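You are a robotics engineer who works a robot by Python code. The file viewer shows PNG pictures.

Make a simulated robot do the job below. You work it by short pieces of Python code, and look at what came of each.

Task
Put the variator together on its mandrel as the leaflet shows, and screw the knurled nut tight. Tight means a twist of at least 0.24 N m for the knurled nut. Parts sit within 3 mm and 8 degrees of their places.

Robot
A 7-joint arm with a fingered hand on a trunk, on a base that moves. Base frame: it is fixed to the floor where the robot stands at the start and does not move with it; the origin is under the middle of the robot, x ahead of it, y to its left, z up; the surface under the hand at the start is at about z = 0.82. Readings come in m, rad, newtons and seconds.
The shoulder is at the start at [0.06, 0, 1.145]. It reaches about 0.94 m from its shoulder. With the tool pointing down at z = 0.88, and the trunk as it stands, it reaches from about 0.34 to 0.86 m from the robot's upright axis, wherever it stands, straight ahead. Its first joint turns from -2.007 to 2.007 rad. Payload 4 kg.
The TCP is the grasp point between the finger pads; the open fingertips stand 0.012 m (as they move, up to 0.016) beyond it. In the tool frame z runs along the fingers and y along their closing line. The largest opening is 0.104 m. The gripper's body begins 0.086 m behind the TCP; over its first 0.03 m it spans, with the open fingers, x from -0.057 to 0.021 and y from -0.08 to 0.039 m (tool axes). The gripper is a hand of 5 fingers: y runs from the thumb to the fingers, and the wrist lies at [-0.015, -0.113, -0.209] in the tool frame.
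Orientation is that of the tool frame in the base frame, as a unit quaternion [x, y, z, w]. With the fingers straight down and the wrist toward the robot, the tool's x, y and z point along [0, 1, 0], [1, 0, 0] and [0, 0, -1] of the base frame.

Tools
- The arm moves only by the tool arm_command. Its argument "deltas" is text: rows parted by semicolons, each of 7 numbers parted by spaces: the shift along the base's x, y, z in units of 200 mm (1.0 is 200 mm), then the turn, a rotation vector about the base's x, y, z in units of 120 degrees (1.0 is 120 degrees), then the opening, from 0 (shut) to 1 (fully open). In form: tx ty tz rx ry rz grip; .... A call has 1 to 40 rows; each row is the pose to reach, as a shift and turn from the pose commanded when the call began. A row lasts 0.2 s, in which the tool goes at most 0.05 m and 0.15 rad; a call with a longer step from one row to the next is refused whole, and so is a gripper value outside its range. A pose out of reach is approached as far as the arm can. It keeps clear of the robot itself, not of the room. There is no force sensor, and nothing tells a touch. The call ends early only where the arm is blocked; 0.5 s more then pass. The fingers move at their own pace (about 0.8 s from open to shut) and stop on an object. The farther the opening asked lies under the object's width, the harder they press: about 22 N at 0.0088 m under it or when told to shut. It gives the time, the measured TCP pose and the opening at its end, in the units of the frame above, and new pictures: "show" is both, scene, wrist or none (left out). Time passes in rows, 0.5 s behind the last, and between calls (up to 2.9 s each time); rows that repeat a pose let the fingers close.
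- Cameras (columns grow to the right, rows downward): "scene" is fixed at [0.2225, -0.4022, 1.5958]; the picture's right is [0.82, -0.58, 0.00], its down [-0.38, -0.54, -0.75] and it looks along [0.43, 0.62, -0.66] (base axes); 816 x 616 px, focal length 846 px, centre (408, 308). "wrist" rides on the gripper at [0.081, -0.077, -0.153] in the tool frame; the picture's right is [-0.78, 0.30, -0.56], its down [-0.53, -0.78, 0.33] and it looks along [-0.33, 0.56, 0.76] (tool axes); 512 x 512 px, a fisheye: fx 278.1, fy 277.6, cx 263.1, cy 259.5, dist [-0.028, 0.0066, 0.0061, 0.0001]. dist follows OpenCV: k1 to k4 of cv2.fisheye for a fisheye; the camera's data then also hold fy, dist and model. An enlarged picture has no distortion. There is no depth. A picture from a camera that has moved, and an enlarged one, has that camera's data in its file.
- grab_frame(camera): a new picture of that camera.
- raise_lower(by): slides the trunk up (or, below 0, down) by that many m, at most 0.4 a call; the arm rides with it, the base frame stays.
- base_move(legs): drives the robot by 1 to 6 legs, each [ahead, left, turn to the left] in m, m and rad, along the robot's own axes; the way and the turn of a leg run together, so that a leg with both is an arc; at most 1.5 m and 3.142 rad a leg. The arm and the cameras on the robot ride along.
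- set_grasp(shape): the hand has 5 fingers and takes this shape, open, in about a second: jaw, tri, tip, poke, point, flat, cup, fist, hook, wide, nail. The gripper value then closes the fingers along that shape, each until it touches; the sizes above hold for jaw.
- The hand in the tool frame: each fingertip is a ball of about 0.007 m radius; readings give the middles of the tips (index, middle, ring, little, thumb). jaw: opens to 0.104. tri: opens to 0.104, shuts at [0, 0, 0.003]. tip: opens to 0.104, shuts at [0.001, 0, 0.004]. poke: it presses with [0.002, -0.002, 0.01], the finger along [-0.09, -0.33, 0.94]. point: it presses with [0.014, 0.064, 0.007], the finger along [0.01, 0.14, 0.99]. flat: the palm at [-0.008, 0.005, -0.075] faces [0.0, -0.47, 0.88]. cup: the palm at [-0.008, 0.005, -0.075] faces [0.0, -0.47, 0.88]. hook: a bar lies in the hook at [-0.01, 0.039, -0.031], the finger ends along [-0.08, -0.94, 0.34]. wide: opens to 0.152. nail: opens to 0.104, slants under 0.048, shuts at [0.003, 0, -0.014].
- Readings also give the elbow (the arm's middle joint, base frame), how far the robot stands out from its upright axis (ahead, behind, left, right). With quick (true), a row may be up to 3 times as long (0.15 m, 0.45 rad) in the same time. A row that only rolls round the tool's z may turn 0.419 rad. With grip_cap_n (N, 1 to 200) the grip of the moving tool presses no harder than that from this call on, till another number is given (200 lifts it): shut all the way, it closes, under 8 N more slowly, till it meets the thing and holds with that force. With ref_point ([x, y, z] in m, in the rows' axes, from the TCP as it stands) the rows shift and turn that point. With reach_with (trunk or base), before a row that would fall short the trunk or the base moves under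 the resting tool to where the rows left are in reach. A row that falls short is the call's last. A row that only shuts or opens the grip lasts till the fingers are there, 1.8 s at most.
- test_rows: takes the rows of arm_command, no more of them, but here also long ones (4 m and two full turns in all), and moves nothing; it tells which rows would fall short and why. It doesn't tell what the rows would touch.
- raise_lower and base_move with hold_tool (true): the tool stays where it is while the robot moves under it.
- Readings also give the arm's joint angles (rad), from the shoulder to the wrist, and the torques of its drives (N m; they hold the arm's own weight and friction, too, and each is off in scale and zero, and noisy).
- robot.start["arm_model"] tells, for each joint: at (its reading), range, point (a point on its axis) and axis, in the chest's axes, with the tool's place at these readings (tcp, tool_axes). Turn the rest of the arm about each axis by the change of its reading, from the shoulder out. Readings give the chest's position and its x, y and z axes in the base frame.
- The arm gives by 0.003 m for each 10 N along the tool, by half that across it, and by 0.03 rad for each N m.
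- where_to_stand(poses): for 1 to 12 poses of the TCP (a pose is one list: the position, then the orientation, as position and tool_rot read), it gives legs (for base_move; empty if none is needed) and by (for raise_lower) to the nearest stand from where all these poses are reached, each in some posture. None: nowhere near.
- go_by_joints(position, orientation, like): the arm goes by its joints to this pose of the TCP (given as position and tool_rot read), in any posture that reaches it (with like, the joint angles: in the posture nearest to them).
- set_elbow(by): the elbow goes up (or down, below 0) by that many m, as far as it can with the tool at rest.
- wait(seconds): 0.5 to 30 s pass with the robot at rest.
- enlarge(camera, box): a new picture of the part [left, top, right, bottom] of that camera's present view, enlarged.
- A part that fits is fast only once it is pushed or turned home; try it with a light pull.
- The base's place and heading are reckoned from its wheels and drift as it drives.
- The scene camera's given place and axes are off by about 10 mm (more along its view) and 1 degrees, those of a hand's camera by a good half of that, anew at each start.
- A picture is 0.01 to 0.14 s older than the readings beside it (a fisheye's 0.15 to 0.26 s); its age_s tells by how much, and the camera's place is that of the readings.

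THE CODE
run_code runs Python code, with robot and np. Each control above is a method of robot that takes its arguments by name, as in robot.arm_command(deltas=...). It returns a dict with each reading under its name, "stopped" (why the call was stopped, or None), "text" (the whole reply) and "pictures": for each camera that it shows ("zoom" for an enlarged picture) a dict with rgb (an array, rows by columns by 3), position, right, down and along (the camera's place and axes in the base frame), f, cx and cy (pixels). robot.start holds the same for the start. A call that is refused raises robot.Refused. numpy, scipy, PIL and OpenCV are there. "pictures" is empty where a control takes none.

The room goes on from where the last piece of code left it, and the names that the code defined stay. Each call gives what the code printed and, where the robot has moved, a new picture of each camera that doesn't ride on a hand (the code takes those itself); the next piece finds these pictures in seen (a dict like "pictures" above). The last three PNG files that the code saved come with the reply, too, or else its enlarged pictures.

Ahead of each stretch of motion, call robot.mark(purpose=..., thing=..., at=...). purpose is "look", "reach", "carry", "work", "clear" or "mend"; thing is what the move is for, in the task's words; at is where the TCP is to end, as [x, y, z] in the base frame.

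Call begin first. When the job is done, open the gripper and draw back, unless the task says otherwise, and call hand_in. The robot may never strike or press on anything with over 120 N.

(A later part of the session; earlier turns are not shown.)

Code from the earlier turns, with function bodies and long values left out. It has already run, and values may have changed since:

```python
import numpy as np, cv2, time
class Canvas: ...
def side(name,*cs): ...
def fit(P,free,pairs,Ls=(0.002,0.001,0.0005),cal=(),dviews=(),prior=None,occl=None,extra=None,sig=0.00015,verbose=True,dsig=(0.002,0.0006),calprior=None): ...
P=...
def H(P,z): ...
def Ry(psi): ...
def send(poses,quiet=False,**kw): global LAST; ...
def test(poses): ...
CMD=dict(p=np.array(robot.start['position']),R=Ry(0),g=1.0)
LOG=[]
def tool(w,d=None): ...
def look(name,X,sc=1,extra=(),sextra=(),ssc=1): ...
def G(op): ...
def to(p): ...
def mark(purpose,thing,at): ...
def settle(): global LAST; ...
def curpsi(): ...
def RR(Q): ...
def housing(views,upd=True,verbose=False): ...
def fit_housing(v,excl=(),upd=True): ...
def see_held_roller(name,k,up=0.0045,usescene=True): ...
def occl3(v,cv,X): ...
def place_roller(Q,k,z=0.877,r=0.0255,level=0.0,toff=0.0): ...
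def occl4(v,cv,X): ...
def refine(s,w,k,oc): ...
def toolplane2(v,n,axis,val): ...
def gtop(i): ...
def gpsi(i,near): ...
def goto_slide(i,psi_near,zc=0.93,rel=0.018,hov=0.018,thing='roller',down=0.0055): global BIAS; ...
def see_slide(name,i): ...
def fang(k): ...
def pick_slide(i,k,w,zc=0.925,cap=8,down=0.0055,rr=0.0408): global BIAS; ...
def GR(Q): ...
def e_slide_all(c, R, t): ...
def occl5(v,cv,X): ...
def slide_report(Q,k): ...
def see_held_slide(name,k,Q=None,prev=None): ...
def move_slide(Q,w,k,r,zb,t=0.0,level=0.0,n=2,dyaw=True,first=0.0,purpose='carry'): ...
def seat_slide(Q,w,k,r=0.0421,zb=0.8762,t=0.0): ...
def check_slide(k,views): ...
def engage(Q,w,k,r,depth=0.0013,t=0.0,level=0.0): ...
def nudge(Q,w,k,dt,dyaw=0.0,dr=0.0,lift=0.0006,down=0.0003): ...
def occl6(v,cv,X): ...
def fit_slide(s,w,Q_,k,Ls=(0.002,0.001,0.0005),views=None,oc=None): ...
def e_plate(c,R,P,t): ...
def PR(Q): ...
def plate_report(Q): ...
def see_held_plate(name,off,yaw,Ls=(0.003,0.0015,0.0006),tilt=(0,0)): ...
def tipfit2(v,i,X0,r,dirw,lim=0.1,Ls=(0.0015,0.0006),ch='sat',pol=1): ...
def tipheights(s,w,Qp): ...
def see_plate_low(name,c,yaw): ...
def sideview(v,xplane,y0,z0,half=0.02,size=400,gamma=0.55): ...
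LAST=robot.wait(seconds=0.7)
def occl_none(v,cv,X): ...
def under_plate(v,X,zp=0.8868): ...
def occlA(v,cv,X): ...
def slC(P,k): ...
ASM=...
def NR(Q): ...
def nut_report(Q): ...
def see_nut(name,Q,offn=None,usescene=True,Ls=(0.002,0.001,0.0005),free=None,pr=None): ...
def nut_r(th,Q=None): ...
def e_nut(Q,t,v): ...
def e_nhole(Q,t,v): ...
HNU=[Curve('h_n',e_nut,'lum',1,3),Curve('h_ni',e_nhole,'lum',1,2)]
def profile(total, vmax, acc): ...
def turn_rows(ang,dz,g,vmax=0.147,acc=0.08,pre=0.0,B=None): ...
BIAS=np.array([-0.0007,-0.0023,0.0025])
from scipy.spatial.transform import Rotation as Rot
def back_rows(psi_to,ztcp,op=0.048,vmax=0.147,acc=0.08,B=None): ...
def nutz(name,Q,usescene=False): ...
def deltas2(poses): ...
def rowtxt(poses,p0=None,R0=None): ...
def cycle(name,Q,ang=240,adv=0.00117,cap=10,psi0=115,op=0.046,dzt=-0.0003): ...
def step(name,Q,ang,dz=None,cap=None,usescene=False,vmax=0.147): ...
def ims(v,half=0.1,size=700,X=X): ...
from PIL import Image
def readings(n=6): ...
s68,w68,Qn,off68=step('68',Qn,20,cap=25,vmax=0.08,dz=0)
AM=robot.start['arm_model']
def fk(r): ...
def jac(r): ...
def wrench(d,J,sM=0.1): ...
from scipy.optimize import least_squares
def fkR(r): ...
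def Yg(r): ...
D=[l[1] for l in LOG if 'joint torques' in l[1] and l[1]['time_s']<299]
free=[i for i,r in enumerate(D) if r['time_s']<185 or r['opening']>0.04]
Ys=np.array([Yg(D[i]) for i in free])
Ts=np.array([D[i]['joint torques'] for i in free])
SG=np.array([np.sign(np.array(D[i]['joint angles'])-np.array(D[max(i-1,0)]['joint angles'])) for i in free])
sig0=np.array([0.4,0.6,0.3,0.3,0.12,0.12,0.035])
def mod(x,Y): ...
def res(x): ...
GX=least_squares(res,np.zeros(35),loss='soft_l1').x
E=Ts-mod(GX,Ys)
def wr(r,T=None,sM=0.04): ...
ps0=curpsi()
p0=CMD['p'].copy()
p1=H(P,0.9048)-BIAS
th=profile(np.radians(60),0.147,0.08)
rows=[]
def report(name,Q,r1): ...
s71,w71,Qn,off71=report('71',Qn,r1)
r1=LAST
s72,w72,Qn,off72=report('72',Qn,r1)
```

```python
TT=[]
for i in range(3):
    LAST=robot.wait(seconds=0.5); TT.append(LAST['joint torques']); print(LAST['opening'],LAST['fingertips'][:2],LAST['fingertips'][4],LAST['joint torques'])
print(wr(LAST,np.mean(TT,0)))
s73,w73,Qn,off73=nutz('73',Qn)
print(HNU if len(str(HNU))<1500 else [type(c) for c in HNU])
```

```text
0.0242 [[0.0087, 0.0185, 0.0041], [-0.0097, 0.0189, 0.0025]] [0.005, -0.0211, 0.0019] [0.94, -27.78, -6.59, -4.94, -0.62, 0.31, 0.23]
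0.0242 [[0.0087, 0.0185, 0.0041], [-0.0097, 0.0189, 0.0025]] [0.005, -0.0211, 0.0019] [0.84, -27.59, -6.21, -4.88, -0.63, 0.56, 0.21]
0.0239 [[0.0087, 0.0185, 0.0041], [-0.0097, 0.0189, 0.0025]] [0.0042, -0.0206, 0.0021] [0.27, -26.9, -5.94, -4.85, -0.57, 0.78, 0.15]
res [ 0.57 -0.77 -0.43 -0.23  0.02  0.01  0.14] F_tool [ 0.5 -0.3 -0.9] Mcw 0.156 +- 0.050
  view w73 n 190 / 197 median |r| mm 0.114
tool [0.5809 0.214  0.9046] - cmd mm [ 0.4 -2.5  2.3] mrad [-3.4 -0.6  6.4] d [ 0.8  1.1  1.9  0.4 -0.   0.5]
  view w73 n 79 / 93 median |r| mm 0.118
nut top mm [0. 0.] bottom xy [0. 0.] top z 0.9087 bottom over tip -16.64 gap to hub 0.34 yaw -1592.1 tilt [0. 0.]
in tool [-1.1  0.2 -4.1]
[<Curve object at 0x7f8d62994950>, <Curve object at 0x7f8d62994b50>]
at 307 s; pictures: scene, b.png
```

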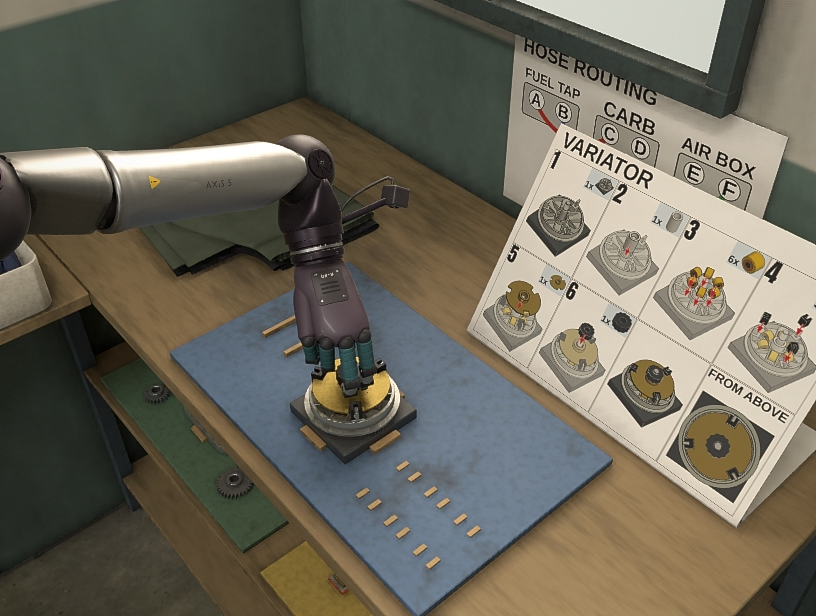

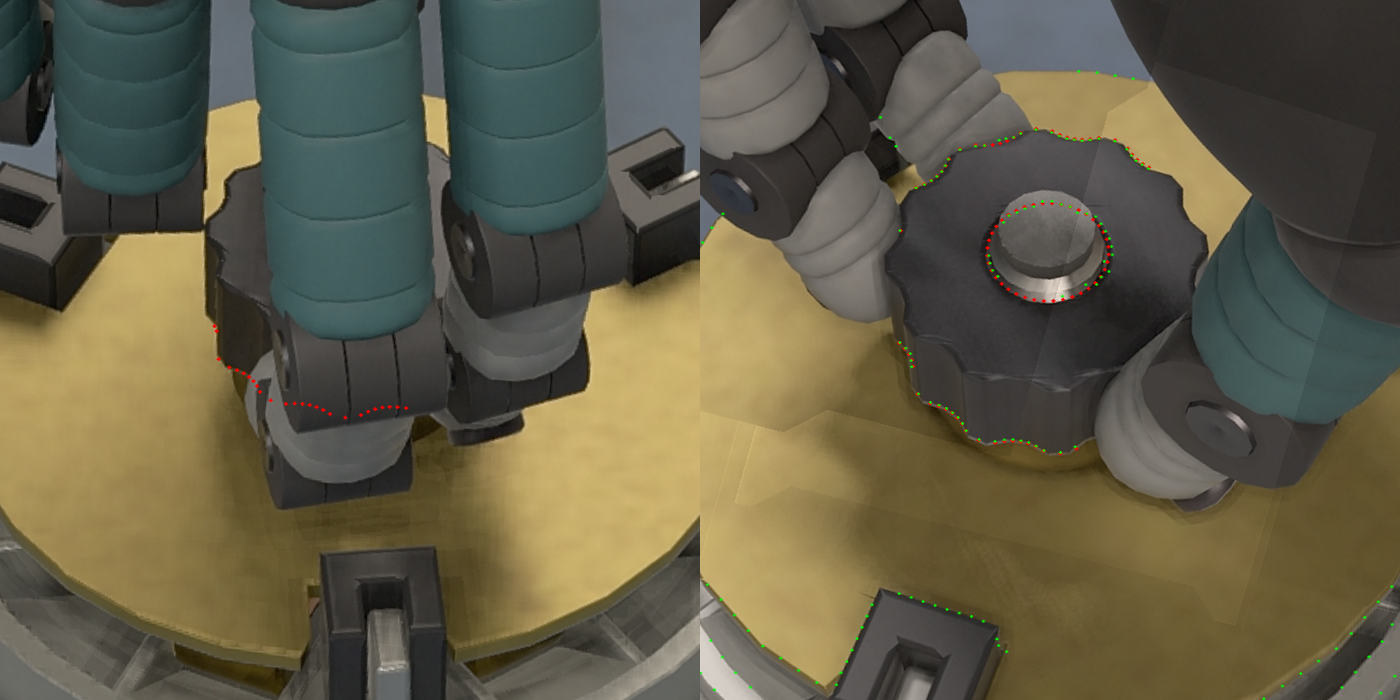

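```python
for c,r in LOG:
    if c['g']<0.01:
        f=np.array(r['fingertips'])*1e3
        print(r['time_s'],r['shape'],r['opening'],f[0].round(1),f[1].round(1),f[4].round(1))
print([a for a in dir(HNU[0]) if not a.startswith('_')])
print(robot.start['text'][:1500])
```

```text
7.9 tip 0.0184 [ 1.2 17.   4. ] [ -9.   -3.  -49.2] [ -0.9 -17.2   3.1]
10.1 tip 0.0193 [ 0.4 15.5  3.2] [ -7.9  -2.  -58.7] [  1.2 -16.9   3.6]
12.5 tip 0.0184 [ 0.3 14.3  4.2] [ -7.9  -2.  -58.7] [  1.1 -16.5   3.2]
19.9 tip 0.0093 [ 1.2 10.2  4. ] [ -8.5  -4.7 -53.2] [  0.  -13.7   2.7]
22.6 tip 0.0098 [ 1.2 10.2  4. ] [ -7.6  -2.8 -58.5] [  0.6 -13.5   3.3]
24.2 tip 0.0098 [ 1.2 10.2  4. ] [ -7.6  -2.8 -58.5] [  0.6 -13.5   3.3]
30.6 tip 0.0091 [0.5 9.7 4.1] [ -8.2  -3.1 -53.3] [  0.1 -14.3   4.2]
33.1 tip 0.0096 [0.5 9.7 4.1] [ -8.2  -1.8 -58.1] [  0.1 -14.3   4.2]
34.7 tip 0.0103 [0.5 9.7 4.1] [ -8.2  -1.8 -58.1] [  1.  -13.8   2.8]
42.7 tip 0.0079 [ 1.5 11.5  4.6] [ -9.   -2.6 -53.5] [ -0.7 -13.1   4.1]
45.0 tip 0.0078 [ 1.5 11.5  4.6] [ -7.1  -2.1 -59. ] [ -0.7 -13.1   4.1]
46.4 tip 0.0067 [ 1.5 11.5  4.6] [ -7.1  -2.1 -59. ] [  0.1 -12.5   2.9]
53.2 tip 0.0146 [ 0.3 16.8  4.4] [ -8.4  -3.  -53.2] [ 0.  -8.7  2.3]
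55.6 tip 0.0114 [ 1.2 15.   4.5] [ -7.3  -2.7 -54.7] [ -0.6 -10.3   3. ]
57.5 tip 0.0114 [ 1.2 15.   4.5] [ -7.3  -2.7 -54.7] [ -0.6 -10.3   3. ]
64.2 tip 0.0106 [2.4 8.8 3.9] [ -8.5  -4.1 -50. ] [  0.7 -14.8   1.8]
69.7 tip 0.0102 [1.5 8.8 3.8] [ -9.5  -2.9 -57.9] [  0.1 -15.3   2.1]
71.1 tip 0.0102 [1.5 8.8 3.8] [ -9.5  -2.9 -57.9] [  0.1 -15.3   2.1]
77.5 tip 0.011 [1.9 9.8 4. ] [ -7.9  -4.6 -52.6] [ -0.3 -13.9   2.7]
79.6 tip 0.0109 [1.9 9.8 4. ] [ -7.7  -3.1 -57.8] [  1.4 -15.4   2.3]
81.0 tip 0.0109 [1.9 9.8 4. ] [ -7.7  -3.1 -57.8] [  1.4 -15.4   2.3]
87.5 tip 0.0107 [1.8 9.5 3.7] [ -8.7  -2.6 -50.4] [ -0.2 -13.7   3.3]
89.5 tip 0.0098 [1.8 9.5 3.7] [ -9.1  -2.  -58.6] [ -0.2 -13.7   3.3]
90.6 tip 0.0094 [ 1.1 10.2  3.2] [ -9.1  -2.  -58.6] [  0.  -13.2   3.7]
92.0 tip 0.0094 [ 1.1 10.2  3.2] [ -9.1  -2.  -58.6] [  0.  -13.2   3.7]
93.4 tip 0.0093 [ 1.1 10.2  3.2] [ -9.1  -2.  -58.6] [  1.2 -13.4   3.1]
95.0 tip 0.0093 [ 1.1 10.2  3.2] [ -9.1  -2.  -58.6] [  1.2 -13.4   3.1]
105.3 tip 0.0086 [1.3 9.  4.5] [ -7.9  -4.1 -54. ] [ -0.7 -14.7   2.1]
109.0 tip 0.0082 [1.3 9.  4.5] [ -7.8  -1.9 -58.6] [ -0.3 -13.6   2.6]
110.3 tip 0.0074 [1.9 9.6 3.3] [ -7.8  -1.9 -58.6] [  2.3 -14.2   2.3]
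111.6 tip 0.0073 [1.9 9.6 3.3] [ -7.8  -1.9 -58.6] [  2.2 -12.7   3.1]
112.7 tip 0.0067 [1.9 9.6 3.3] [ -7.8  -1.9 -58.6] [  0.8 -13.7   3.4]
114.6 tip 0.0066 [1.9 9.6 3.3] [ -7.8  -1.9 -58.6] [  0.8 -13.7   3.4]
123.5 tip 0.0093 [ 0.5 10.9  3.6] [ -9.2  -3.6 -51.4] [  0.7 -11.5   3.9]
126.1 tip 0.0088 [ 0.5 10.9  3.6] [ -9.1  -1.9 -58.8] [  0.7 -11.5   3.9]
127.5 tip 0.0088 [ 0.5 10.9  3.6] [ -9.1  -1.9 -58.8] [  0.7 -11.5   3.9]
129.0 tip 0.0088 [ 0.5 10.9  3.6] [ -9.1  -1.9 -58.8] [  0.7 -11.5   3.9]
137.4 tri 0.0201 [ 9.3 16.5  3.6] [-8.6 18.   4.1] [ -0.6 -22.1   4.1]
139.1 tri 0.0193 [ 9.2 16.2  3.6] [-9.  16.9  4.2] [ -0.1 -19.3   4. ]
142.1 tri 0.0003 [9.5 4.2 4.5] [-9.2  3.1  3.9] [ 0.2 -1.7  2.5]
147.5 tri 0.0216 [ 9.  15.8  4. ] [-9.  13.9  4.3] [  0.  -25.6   3.3]
149.0 tri 0.0159 [9.4 9.6 2.9] [-9.1  9.9  3.2] [ -0.2 -15.4   1.7]
153.5 tri 0.0218 [ 9.  16.9  4.1] [-9.4 18.2  3.7] [ -0.2 -19.1   3.1]
157.0 tri 0.0202 [ 9.5 16.4  3.5] [-9.  18.1  3.6] [  0.  -21.4   3.4]
159.8 tri 0.0218 [ 8.4 16.5  4.2] [-9.2 17.3  4.2] [ -0.3 -20.1   2.7]
166.7 tri 0.0222 [ 8.4 16.5  4.2] [-9.2 17.3  4.2] [ -0.3 -20.1   2.7]
168.7 tri 0.0222 [ 8.4 16.5  4.2] [-9.2 17.3  4.2] [ -0.3 -20.1   2.7]
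170.1 tri 0.0222 [ 8.4 16.5  4.2] [-9.2 17.3  4.2] [ -0.3 -20.1   2.7]
171.2 tri 0.0222 [ 8.4 16.5  4.2] [-9.2 17.3  4.2] [ -0.3 -20.1   2.7]
172.5 tri 0.0222 [ 8.4 16.5  4.2] [-9.2 17.3  4.2] [ -0.3 -20.1   2.7]
180.5 tri 0.0277 [ 8.5 19.6  3.8] [-9.6 18.5  4.1] [  0.  -23.9   3.4]
184.1 tri 0.0254 [ 8.5 19.6  3.8] [-9.6 18.5  4.1] [  0.1 -22.2   2.5]
185.9 tri 0.0255 [ 8.5 19.6  3.8] [-9.9 18.7  4.1] [  0.1 -22.2   2.5]
190.0 tri 0.0253 [ 8.5 19.6  3.8] [-7.4 18.4  3.6] [  1.7 -22.    2.4]
191.7 tri 0.0267 [ 8.5 19.6  3.8] [-8.4 19.4  3.9] [  1.7 -22.    2.4]
193.6 tri 0.0273 [ 8.5 19.6  3.8] [-8.8 18.5  3.7] [ -0.8 -22.1   3.7]
196.2 tri 0.0269 [ 8.5 19.6  3.8] [-8.8 18.5  3.7] [ -0.8 -22.1   3.7]
212.4 tri 0.0269 [ 9.1 20.4  3.9] [-9.1 19.6  4.2] [  0.1 -22.2   2.8]
228.1 tri 0.0265 [ 9.1 19.3  4.2] [-8.8 19.2  4. ] [  1.4 -22.3   4. ]
243.8 tri 0.0262 [ 8.4 18.9  3.9] [-8.3 18.6  3.7] [ -0.5 -21.5   2.6]
259.2 tri 0.0264 [ 7.9 18.9  3.5] [-8.4 18.6  4. ] [ -1.4 -23.1   2.4]
274.7 tri 0.0277 [ 9.  19.8  3.5] [-10.2  18.7   3.6] [ -0.1 -21.7   2.3]
288.4 tri 0.0247 [ 9.8 18.5  3.5] [-9.  19.8  4.7] [ -1.1 -21.1   3.6]
290.7 tri 0.0248 [ 9.8 18.5  3.5] [-8.4 18.9  3.3] [ -1.6 -20.5   3.3]
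292.6 tri 0.0239 [ 8.1 19.3  3.9] [-8.4 18.9  3.3] [ -1.2 -20.8   3. ]
294.6 tri 0.0221 [ 8.5 19.4  3.3] [-7.9 19.9  3.6] [ -4.1 -21.2   2.6]
296.6 tri 0.0199 [ 7.1 14.2  1.9] [-10.4  14.9   2.5] [17.6  3.8 -5.9]
303.5 tri 0.0245 [10.2 18.3  4.1] [-9.1 19.5  3. ] [ -4.2 -20.6   2.1]
305.1 tri 0.0236 [10.3 19.6  4.1] [-9.7 18.9  2.5] [ -4.2 -20.6   2.1]
['ch', 'check', 'fn', 'name', 'pol', 'thr']
time_s: 0.0
position: [0.5268, 0.1739, 1.1184]
tool_rot: [0.708, 0.707, -0.001, 0.0]
opening: 0.1038
shape: jaw
fingertips: [[0.0062, 0.0578, 0.0038], [-0.0113, 0.0592, 0.0041], [-0.0272, 0.0586, -0.0001], [-0.0429, 0.057, -0.0185], [-0.0003, -0.0592, 0.0015]]
joint angles: [-0.716, 0.222, -0.337, 1.827, -0.339, 0.529, 0.651]
joint torques: [0.17, -12.99, -0.83, -10.61, -0.16, -0.64, 0.08]
elbow: [0.1177, 0.0505, 1.49]
trunk travel left (down, up): [-0.725, 0.265]
robot x, y, heading: [0.0007, -0.0009, 0.001]
stands out: [0.603, 0.276, 0.276, 0.276]
chest position: [0.0012, 0.0008, 1.1439]
chest axes: [[1.0, 0.0, -0.001], [0.0, 1.0, -0.0011], [0.001, 0.0011, 1.0]]
at 307 s; pictures: none, as the robot has not moved
```

```python
X=H(P,0.903)
side('a.png',Canvas(w73,X,0.03,800,gamma=0.6),Canvas(w72,X,0.03,800,gamma=0.6))
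side('c.png',Canvas(w71,X,0.03,800,gamma=0.6),Canvas(w68,X,0.03,800,gamma=0.6))
```

```text
at 307 s; pictures: a.png, c.png
```

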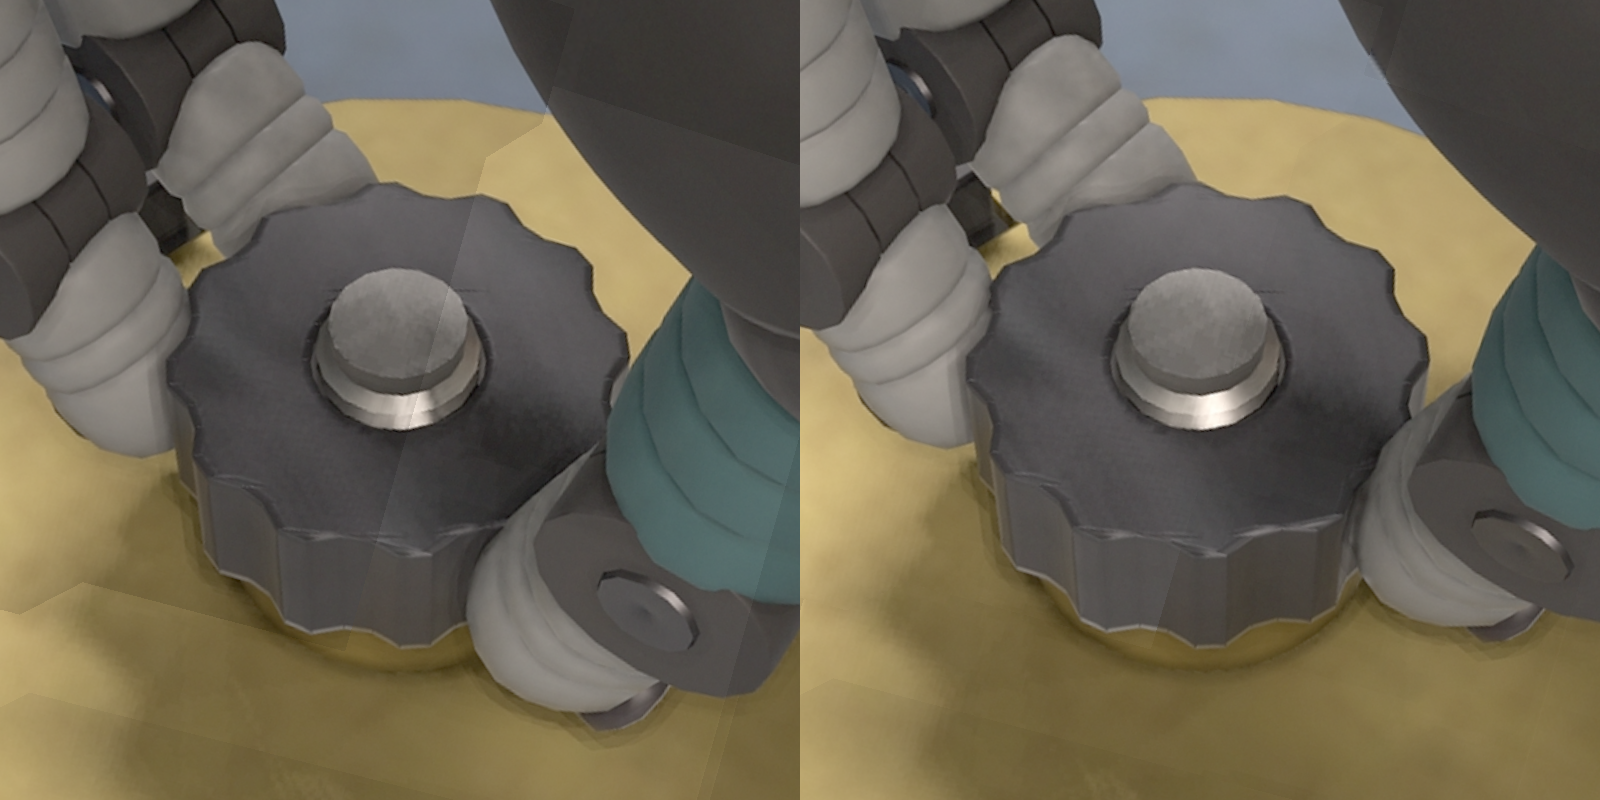

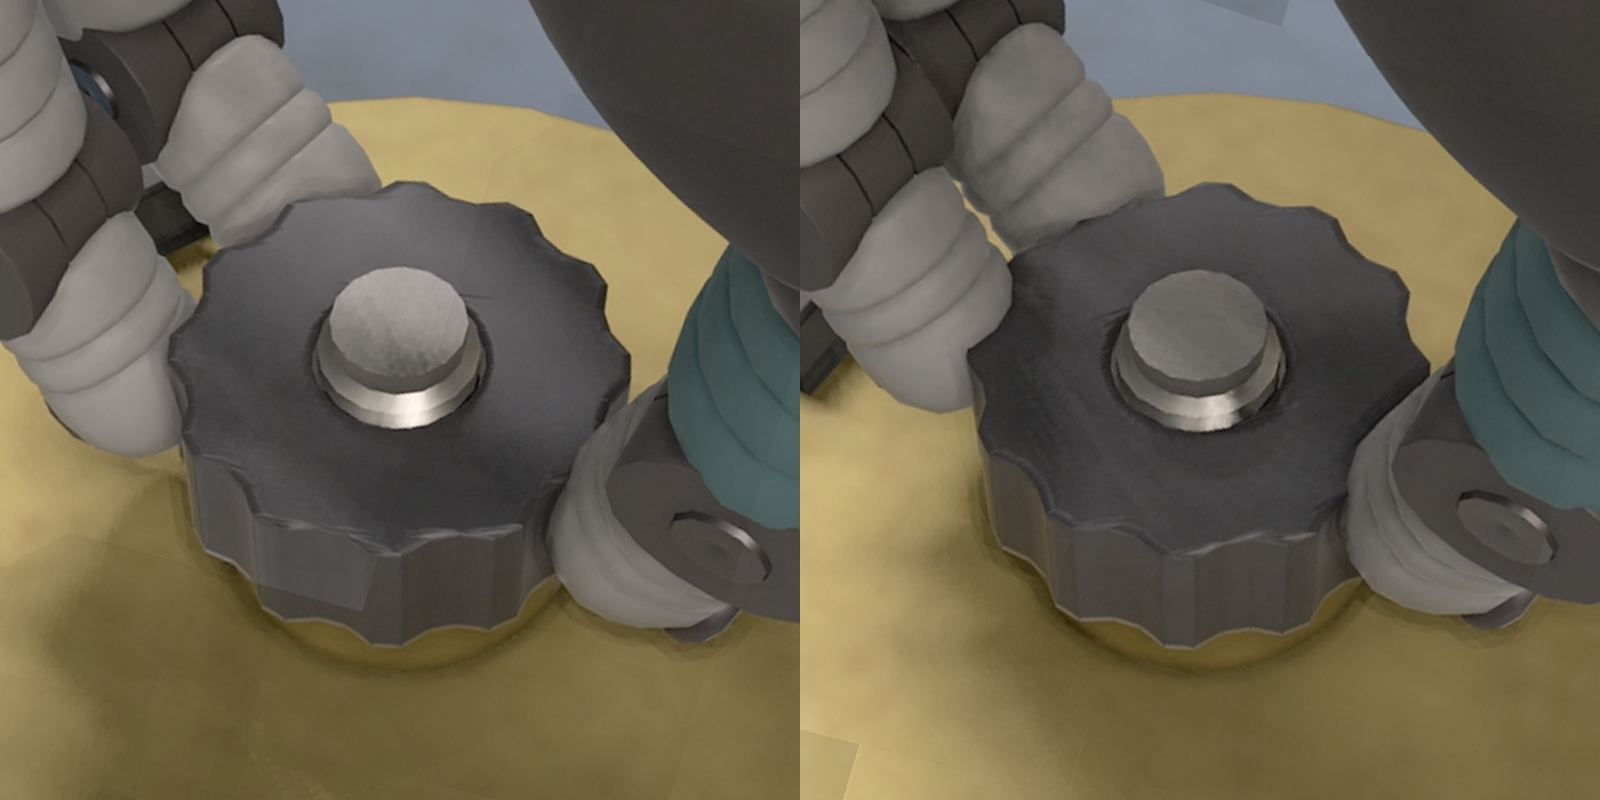

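```python
def twist_rows(ang,push=0.0,sx=0.0,dz=0.0,vmax=0.08,acc=0.05,nramp=2):
    rows=turn_rows(-ang,dz,0,vmax=vmax,acc=acc); out=[]
    for j,(p,R,g) in enumerate(rows):
        u=min(1,(j+1)/nramp); out.append((p-R[:,1]*push*u+R[:,0]*sx*u,R,g))
    return out
rows=twist_rows(15,push=0.007); print(len(rows))
mark('work','knurled nut',H(P,0.9048))
send(rows,grip_cap_n=200); r1=LAST; settle()
s74,w74,Qn,off74=report('74',Qn,r1); print(LAST['opening'])
Pq=dict(P); fit(Pq,['hx','hy','hyaw'],[(s74,c) for c in ASM],Ls=(0.002,0.001,0.0005),occl=occlA)
print(round((Pq['hx']-P['hx'])*1e3,2),round((Pq['hy']-P['hy'])*1e3,2),round(np.degrees(Pq['hyaw']-P['hyaw']),2))
```

```text
5
t 308.5 pos [0.5839 0.2155 0.9053] psi -121.3 err mm [-0.3 -6.9  3. ] mrad [-12.9   5.8  11.8] open 0.0234 stopped None
   tips [[9.3, 18.9, 3.6], [-8.9, 23.0, 3.1], [-24.7, -3.7, -66.6], [-36.8, -6.3, -71.0], [-2.8, -19.0, 2.1]]
   q [-0.808, 1.407, -0.953, 0.723, 0.515, 1.778, 2.347] tau [-4.55, -30.75, -1.71, -9.46, 2.13, 0.54, 0.04]
  view w74 n 192 / 196 median |r| mm 0.115
tool [0.5843 0.2148 0.9045] - cmd mm [ 0.1 -7.7  2.2] mrad [-6.3  3.   8.2] d [ 0.8  1.2  3.   0.4 -0.8  0.1]
  view w74 n 84 / 94 median |r| mm 0.139
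nut top mm [0. 0.] bottom xy [0. 0.] top z 0.9085 bottom over tip -16.86 gap to hub 0.11 yaw -1591.9 tilt [0. 0.]
in tool [-3.5  2.9 -3.9]
res [-4.63 -2.88  3.36 -4.44  2.62 -0.17 -0.02] F_tool [ -6.1 -10.3  -1.2] Mcw 0.440 +- 0.052
res [-4.92 -3.45  2.6  -4.41  2.62 -0.53 -0.03] F_tool [ -5.2 -11.2  -1.4] Mcw 0.391 +- 0.051
res [-4.78 -3.18  3.   -4.43  2.62 -0.34 -0.02] F_tool [ -5.7 -10.7  -1.3] Mcw 0.415 +- 0.051
[[0.0093, 0.0189, 0.0036], [-0.0089, 0.023, 0.0031], [-0.0247, -0.0037, -0.0666], [-0.0368, -0.0063, -0.071], [-0.0018, -0.019, 0.0022]]
0.0237
  view s74 n 281 / 295 median |r| mm 0.099
0.26 0.09 -0.92
at 309 s; pictures: scene, b.png
```

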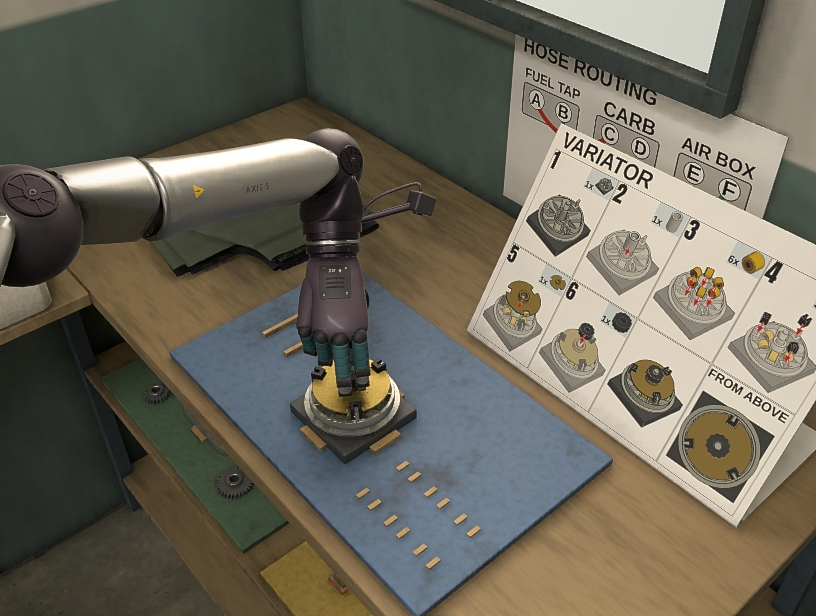

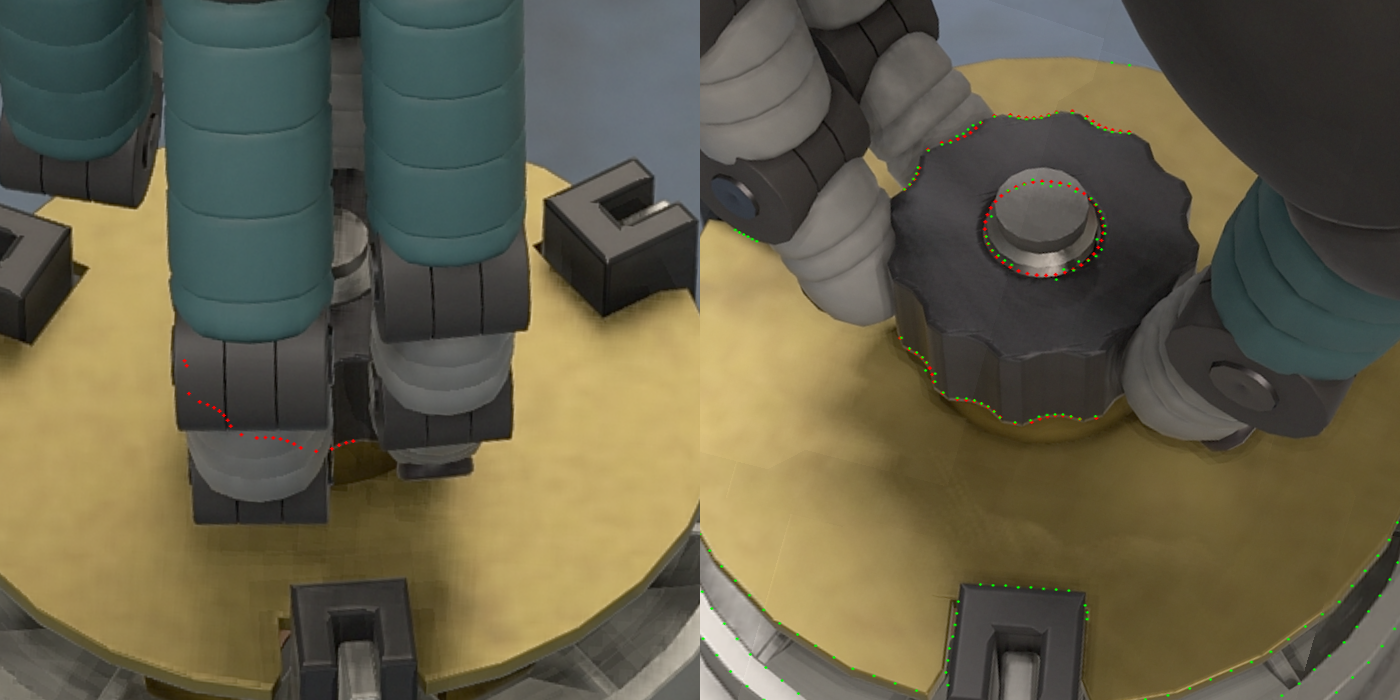

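```python
def twist_est(w,T):
    r=LAST; p,Rt=tool(w); d=(np.array(T)-mod(GX,Yg(r)))/(1+GX[21:28]); x,s=wrench(d,jac(r),0.04)
    rr=H(P,0)-p; M=x[5]-(rr[0]*x[1]-rr[1]*x[0])
    print('twist about mandrel %.3f  F_tool'%-M,(Rt.T@x[:3]).round(1),'res',d.round(2))
twist_est(w74,(np.array(r1['joint torques'])+LAST['joint torques'])/2)
rows=twist_rows(12,push=0.002); print(len(rows))
mark('work','knurled nut',H(P,0.9048))
send(rows); r1=LAST; settle()
s75,w75,Qn,off75=report('75',Qn,r1); print(LAST['opening'])
twist_est(w75,(np.array(r1['joint torques'])+LAST['joint torques'])/2)
Pq=dict(P); fit(Pq,['hx','hy','hyaw'],[(s75,c) for c in ASM],Ls=(0.002,0.001,0.0005),occl=occlA)
print(round((Pq['hx']-P['hx'])*1e3,2),round((Pq['hy']-P['hy'])*1e3,2),round(np.degrees(Pq['hyaw']-P['hyaw']),2))
```

```text
twist about mandrel 0.361  F_tool [ -5.7 -10.7  -1.3] res [-4.78 -3.18  3.   -4.43  2.62 -0.34 -0.02]
4
t 310.1 pos [0.5855 0.2139 0.9041] psi -133.4 err mm [-1.3 -9.1  1.8] mrad [-13.    5.2   9.9] open 0.0247 stopped None
   tips [[9.4, 17.7, 4.0], [-8.1, 23.8, 4.2], [-24.7, -3.7, -66.6], [-36.8, -6.3, -71.0], [0.8, -16.7, 1.8]]
   q [-0.721, 1.436, -0.925, 0.602, 0.585, 1.894, 2.55] tau [-7.23, -31.73, 0.67, -10.79, 3.46, 0.88, -0.09]
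  view w75 n 195 / 201 median |r| mm 0.091
tool [0.5867 0.2125 0.9044] - cmd mm [ -0.  -10.5   2.1] mrad [-11.9   4.7  16.5] d [ 0.2 -0.2  5.  -0.3 -1.1 -0. ]
  view w75 n 70 / 85 median |r| mm 0.105
nut top mm [0. 0.] bottom xy [0. 0.] top z 0.9081 bottom over tip -17.21 gap to hub -0.24 yaw -1591.2 tilt [0. 0.]
in tool [-6.2  3.5 -3.7]
res [-7.28 -3.21  5.04 -5.49  3.79  0.06 -0.15] F_tool [-12.5 -11.4  -1.7] Mcw 0.583 +- 0.053
res [-7.73 -4.08  5.14 -5.11  3.84  0.06 -0.22] F_tool [-12.8 -11.3  -1.9] Mcw 0.511 +- 0.052
res [-7.51 -3.64  5.09 -5.3   3.81  0.06 -0.19] F_tool [-12.7 -11.3  -1.8] Mcw 0.546 +- 0.052
[[0.0094, 0.0177, 0.004], [-0.0064, 0.0245, 0.0048], [-0.0247, -0.0037, -0.0666], [-0.0368, -0.0063, -0.071], [0.0008, -0.0167, 0.0018]]
0.0247
twist about mandrel 0.431  F_tool [-12.6 -11.4  -1.8] res [-7.51 -3.64  5.09 -5.3   3.81  0.06 -0.19]
  view s75 n 281 / 295 median |r| mm 0.096
0.26 0.18 -0.9
at 311 s; pictures: scene, b.png
```

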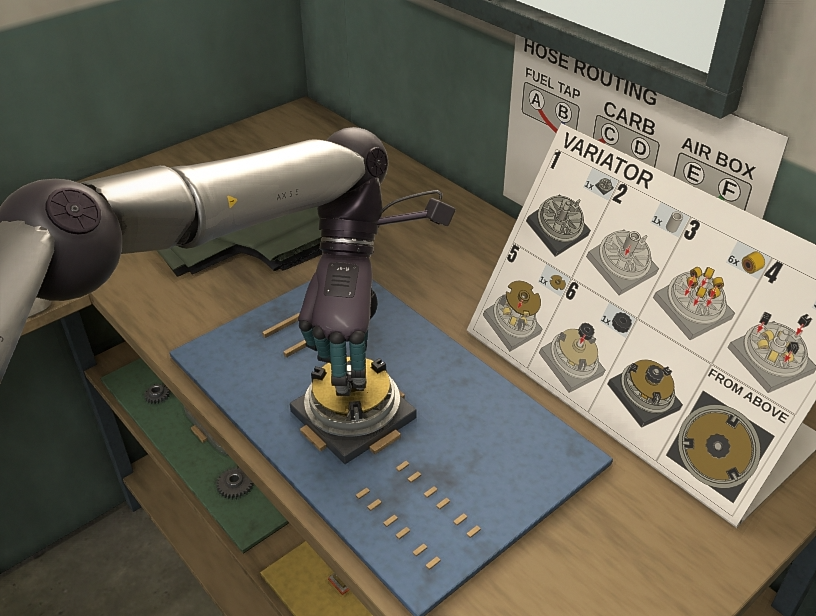

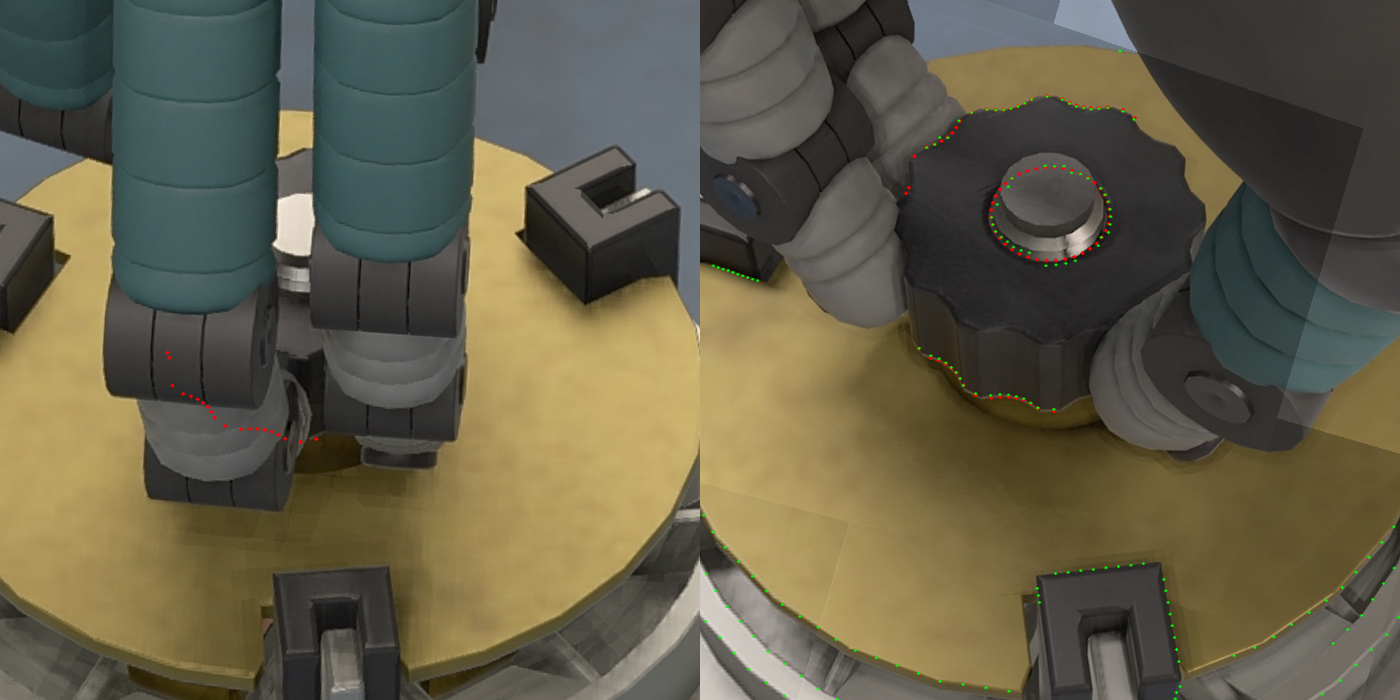

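```python
rows=twist_rows(8,sx=-0.004,nramp=3); print(len(rows),test(rows)[:60])
mark('work','knurled nut',H(P,0.9048))
send(rows); r1=LAST; settle()
s76,w76,Qn,off76=report('76',Qn,r1); print(LAST['opening'])
twist_est(w76,(np.array(r1['joint torques'])+LAST['joint torques'])/2)
Pq=dict(P); fit(Pq,['hx','hy','hyaw'],[(s76,c) for c in ASM],Ls=(0.002,0.001,0.0005),occl=occlA)
print(round((Pq['hx']-P['hx'])*1e3,2),round((Pq['hy']-P['hy'])*1e3,2),round(np.degrees(Pq['hyaw']-P['hyaw']),2))
```

```text
3 every row is in reach
fingertips at the last pose, as now be
t 311.8 pos [0.5881 0.2125 0.9044] psi -142.1 err mm [  3.  -12.7   2.1] mrad [-10.7   0.8  -0.9] open 0.0249 stopped None
   tips [[10.0, 15.4, 3.1], [-6.6, 25.0, 3.5], [-24.7, -3.7, -66.6], [-36.8, -6.3, -71.0], [4.0, -14.5, 0.6]]
   q [-0.667, 1.449, -0.899, 0.538, 0.642, 1.95, 2.704] tau [-11.74, -32.07, 3.7, -11.14, 5.36, 1.45, -0.38]
  view w76 n 203 / 204 median |r| mm 0.074
tool [0.5881 0.2115 0.9044] - cmd mm [  2.9 -13.7   2.1] mrad [-10.   -0.4   2.7] d [ 1.  -0.7  3.5  0.  -1.  -0.2]
  view w76 n 47 / 71 median |r| mm 0.211
nut top mm [0. 0.] bottom xy [0. 0.] top z 0.9087 bottom over tip -16.61 gap to hub 0.37 yaw -1591.8 tilt [0. 0.]
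in tool [-7.2  4.9 -4.4]
res [-11.75  -3.24   7.78  -5.61   5.54   0.58  -0.44] F_tool [-21.7  -9.7  -0.7] Mcw 0.633 +- 0.053
res [-11.2   -3.02   8.    -6.15   5.63   0.75  -0.34] F_tool [-21.9  -9.7  -1.2] Mcw 0.774 +- 0.053
res [-11.48  -3.13   7.89  -5.88   5.59   0.67  -0.39] F_tool [-21.8  -9.7  -1. ] Mcw 0.703 +- 0.053
[[0.01, 0.0154, 0.0031], [-0.0066, 0.025, 0.0035], [-0.0247, -0.0037, -0.0666], [-0.0368, -0.0063, -0.071], [0.004, -0.0145, 0.0006]]
0.0247
twist about mandrel 0.528  F_tool [-21.8  -9.8  -1. ] res [-11.48  -3.13   7.89  -5.88   5.59   0.67  -0.39]
  view s76 n 272 / 287 median |r| mm 0.099
0.38 0.85 -0.92
at 312 s; pictures: scene, b.png
```

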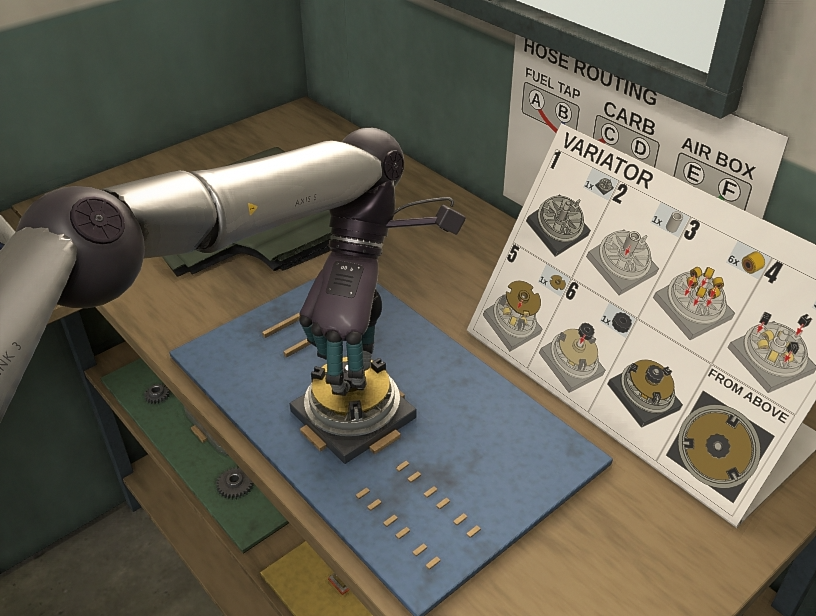

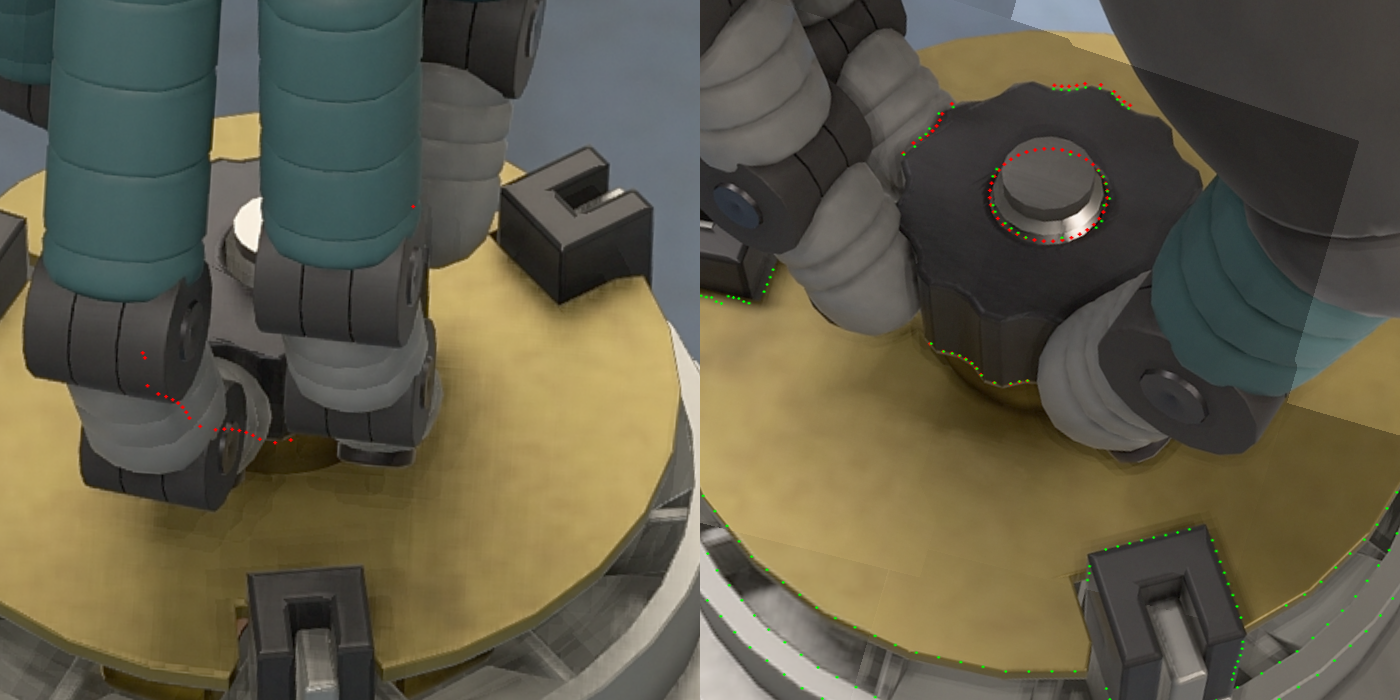

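```python
ps=curpsi(); c=H(P,0.9048)+np.array([0.0003,0.0008,0])-BIAS
end=np.array([0.49,0.27,1.03])
rows=[(c,Ry(ps),G(0.040)),(c+[0,0,0.001],Ry(ps),G(0.041)),(c+[0,0,0.007],Ry(ps),G(0.043)),(c+[0,0,0.02],Ry(ps+3),G(0.05)),(c+[0,0,0.04],Ry(ps+10),G(0.07))]
a=c+[0,0,0.04]; b=a+[0,0,0.07]; e=to(end)
for j,u in enumerate([0.14,0.28,0.42,0.56,0.69,0.81,0.91,0.97,1.0]):
    rows.append(((1-u)**2*a+2*u*(1-u)*b+u*u*e,Ry(ps+10+58*u),min(1,G(0.07)+u)))
t=test(rows); print(t[:80]); assert t.startswith('every row')
mark('clear','knurled nut',end)
send(rows); settle()
sF,wF=look('77',H(P,0.895),extra=[list(H(P,0.87))+[2.2]],sextra=[H(P,0.87)])
Pq=dict(P); M1=fit(Pq,['hx','hy','hyaw'],[(sF,c) for c in ASM],Ls=(0.002,0.001,0.0005),occl=occlA)
print(round((Pq['hx']-P['hx'])*1e3,2),round((Pq['hy']-P['hy'])*1e3,2),round(np.degrees(Pq['hyaw']-P['hyaw']),2))
Q=dict(Qn); Q['cx'],Q['cy']=Pq['hx'],Pq['hy']
M2=fit(Q,['cz','ya'],[(sF,c) for c in HNU],Ls=(0.002,0.001,0.0005)); nut_report(Q)
side('a.png',Canvas(sF,H(P,0.878),0.075,900,gamma=0.7),Canvas(wF,H(P,0.878),0.075,900,gamma=0.7))
```

```text
every row is in reach
fingertips at the last pose, as now bent (base frame): [[0
t 315.4 pos [0.4886 0.2717 1.0302] psi -73.9 err mm [-2.1 -0.6  2.7] mrad [-2.  -0.3  1.7] open 0.0966 stopped None
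   tips [[8.9, 57.9, 3.0], [-8.7, 59.3, 3.2], [-24.4, -6.7, -54.6], [-35.9, -7.5, -61.6], [0.4, -60.4, 1.3]]
   q [-1.37, 0.988, -1.07, 1.367, 0.201, 1.333, 1.73] tau [-0.33, -21.6, -6.88, -5.57, -0.86, 0.14, 0.05]
  view s77 n 312 / 318 median |r| mm 0.092
0.18 0.28 -0.91
  view s77 n 103 / 118 median |r| mm 0.074
nut top mm [0.18 0.28] bottom xy [0.18 0.28] top z 0.9086 bottom over tip -16.76 gap to hub 0.21 yaw -1591.9 tilt [0. 0.]
at 318 s; pictures: scene, a.png
```

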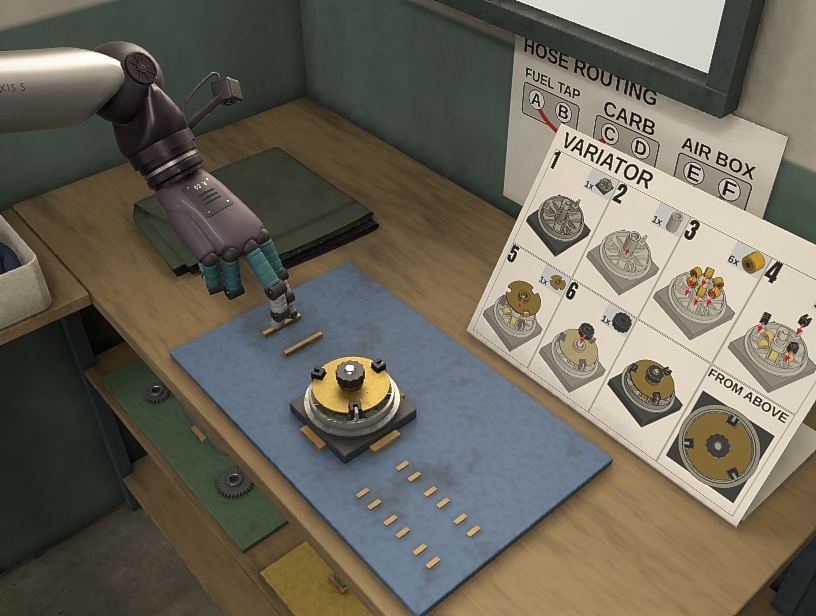

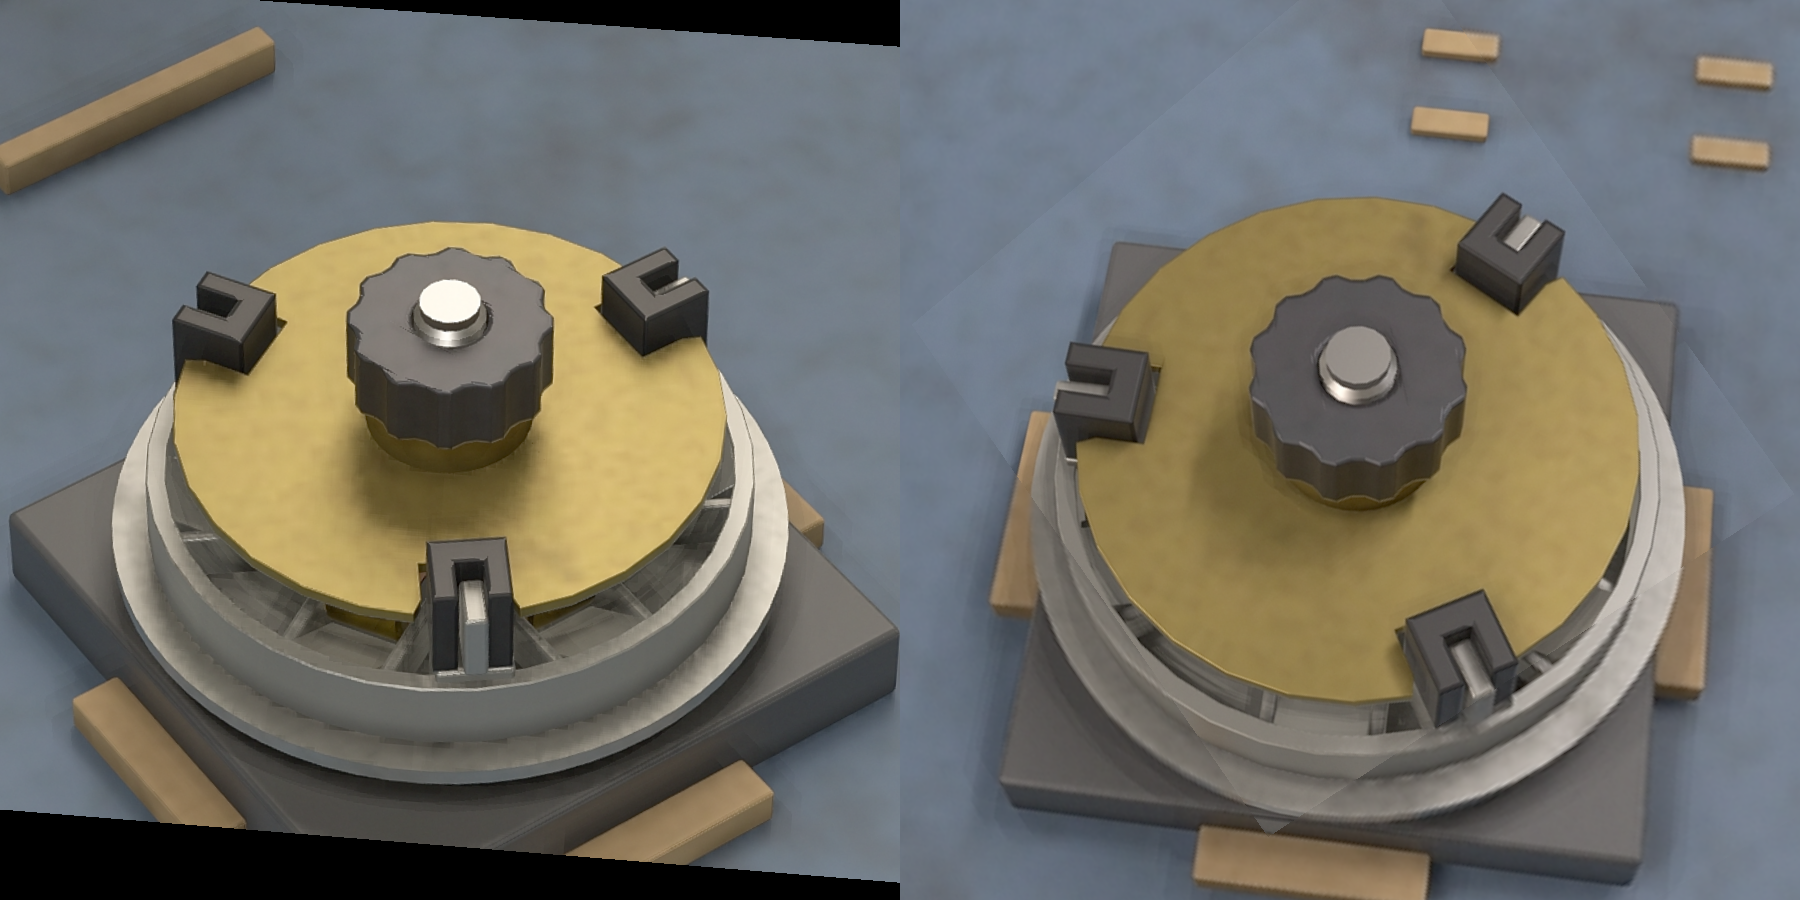

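```python
P['hx'],P['hy']=Pq['hx'],Pq['hy']
for k in range(3):
    try: check_slide(k,[sF])
    except Exception as e: print(k,e)
a=robot.start['pictures']['scene']['rgb']; b=robot.grab_frame(camera='scene')['pictures']['scene']['rgb']
Image.fromarray(np.hstack([a,b]).astype(np.uint8)).save('a.png')
```

```text
slide 0 [40, 16] centre r/t [41.78 -0.38] bottom r/t [41.78 -0.38] bottom z 0.8765 (over fin -12.5, over post 0.4) yaw err -0.7 roll 0.0 pitch 0.0
slide 1 [37, 16] centre r/t [41.86 -0.43] bottom r/t [41.86 -0.43] bottom z 0.8765 (over fin -12.4, over post 0.5) yaw err 0.3 roll 0.0 pitch 0.0
slide 2 [41, 16] centre r/t [41.86 -0.09] bottom r/t [41.86 -0.09] bottom z 0.8765 (over fin -12.5, over post 0.4) yaw err -4.3 roll 0.0 pitch 0.0
at 320 s; pictures: a.png
```

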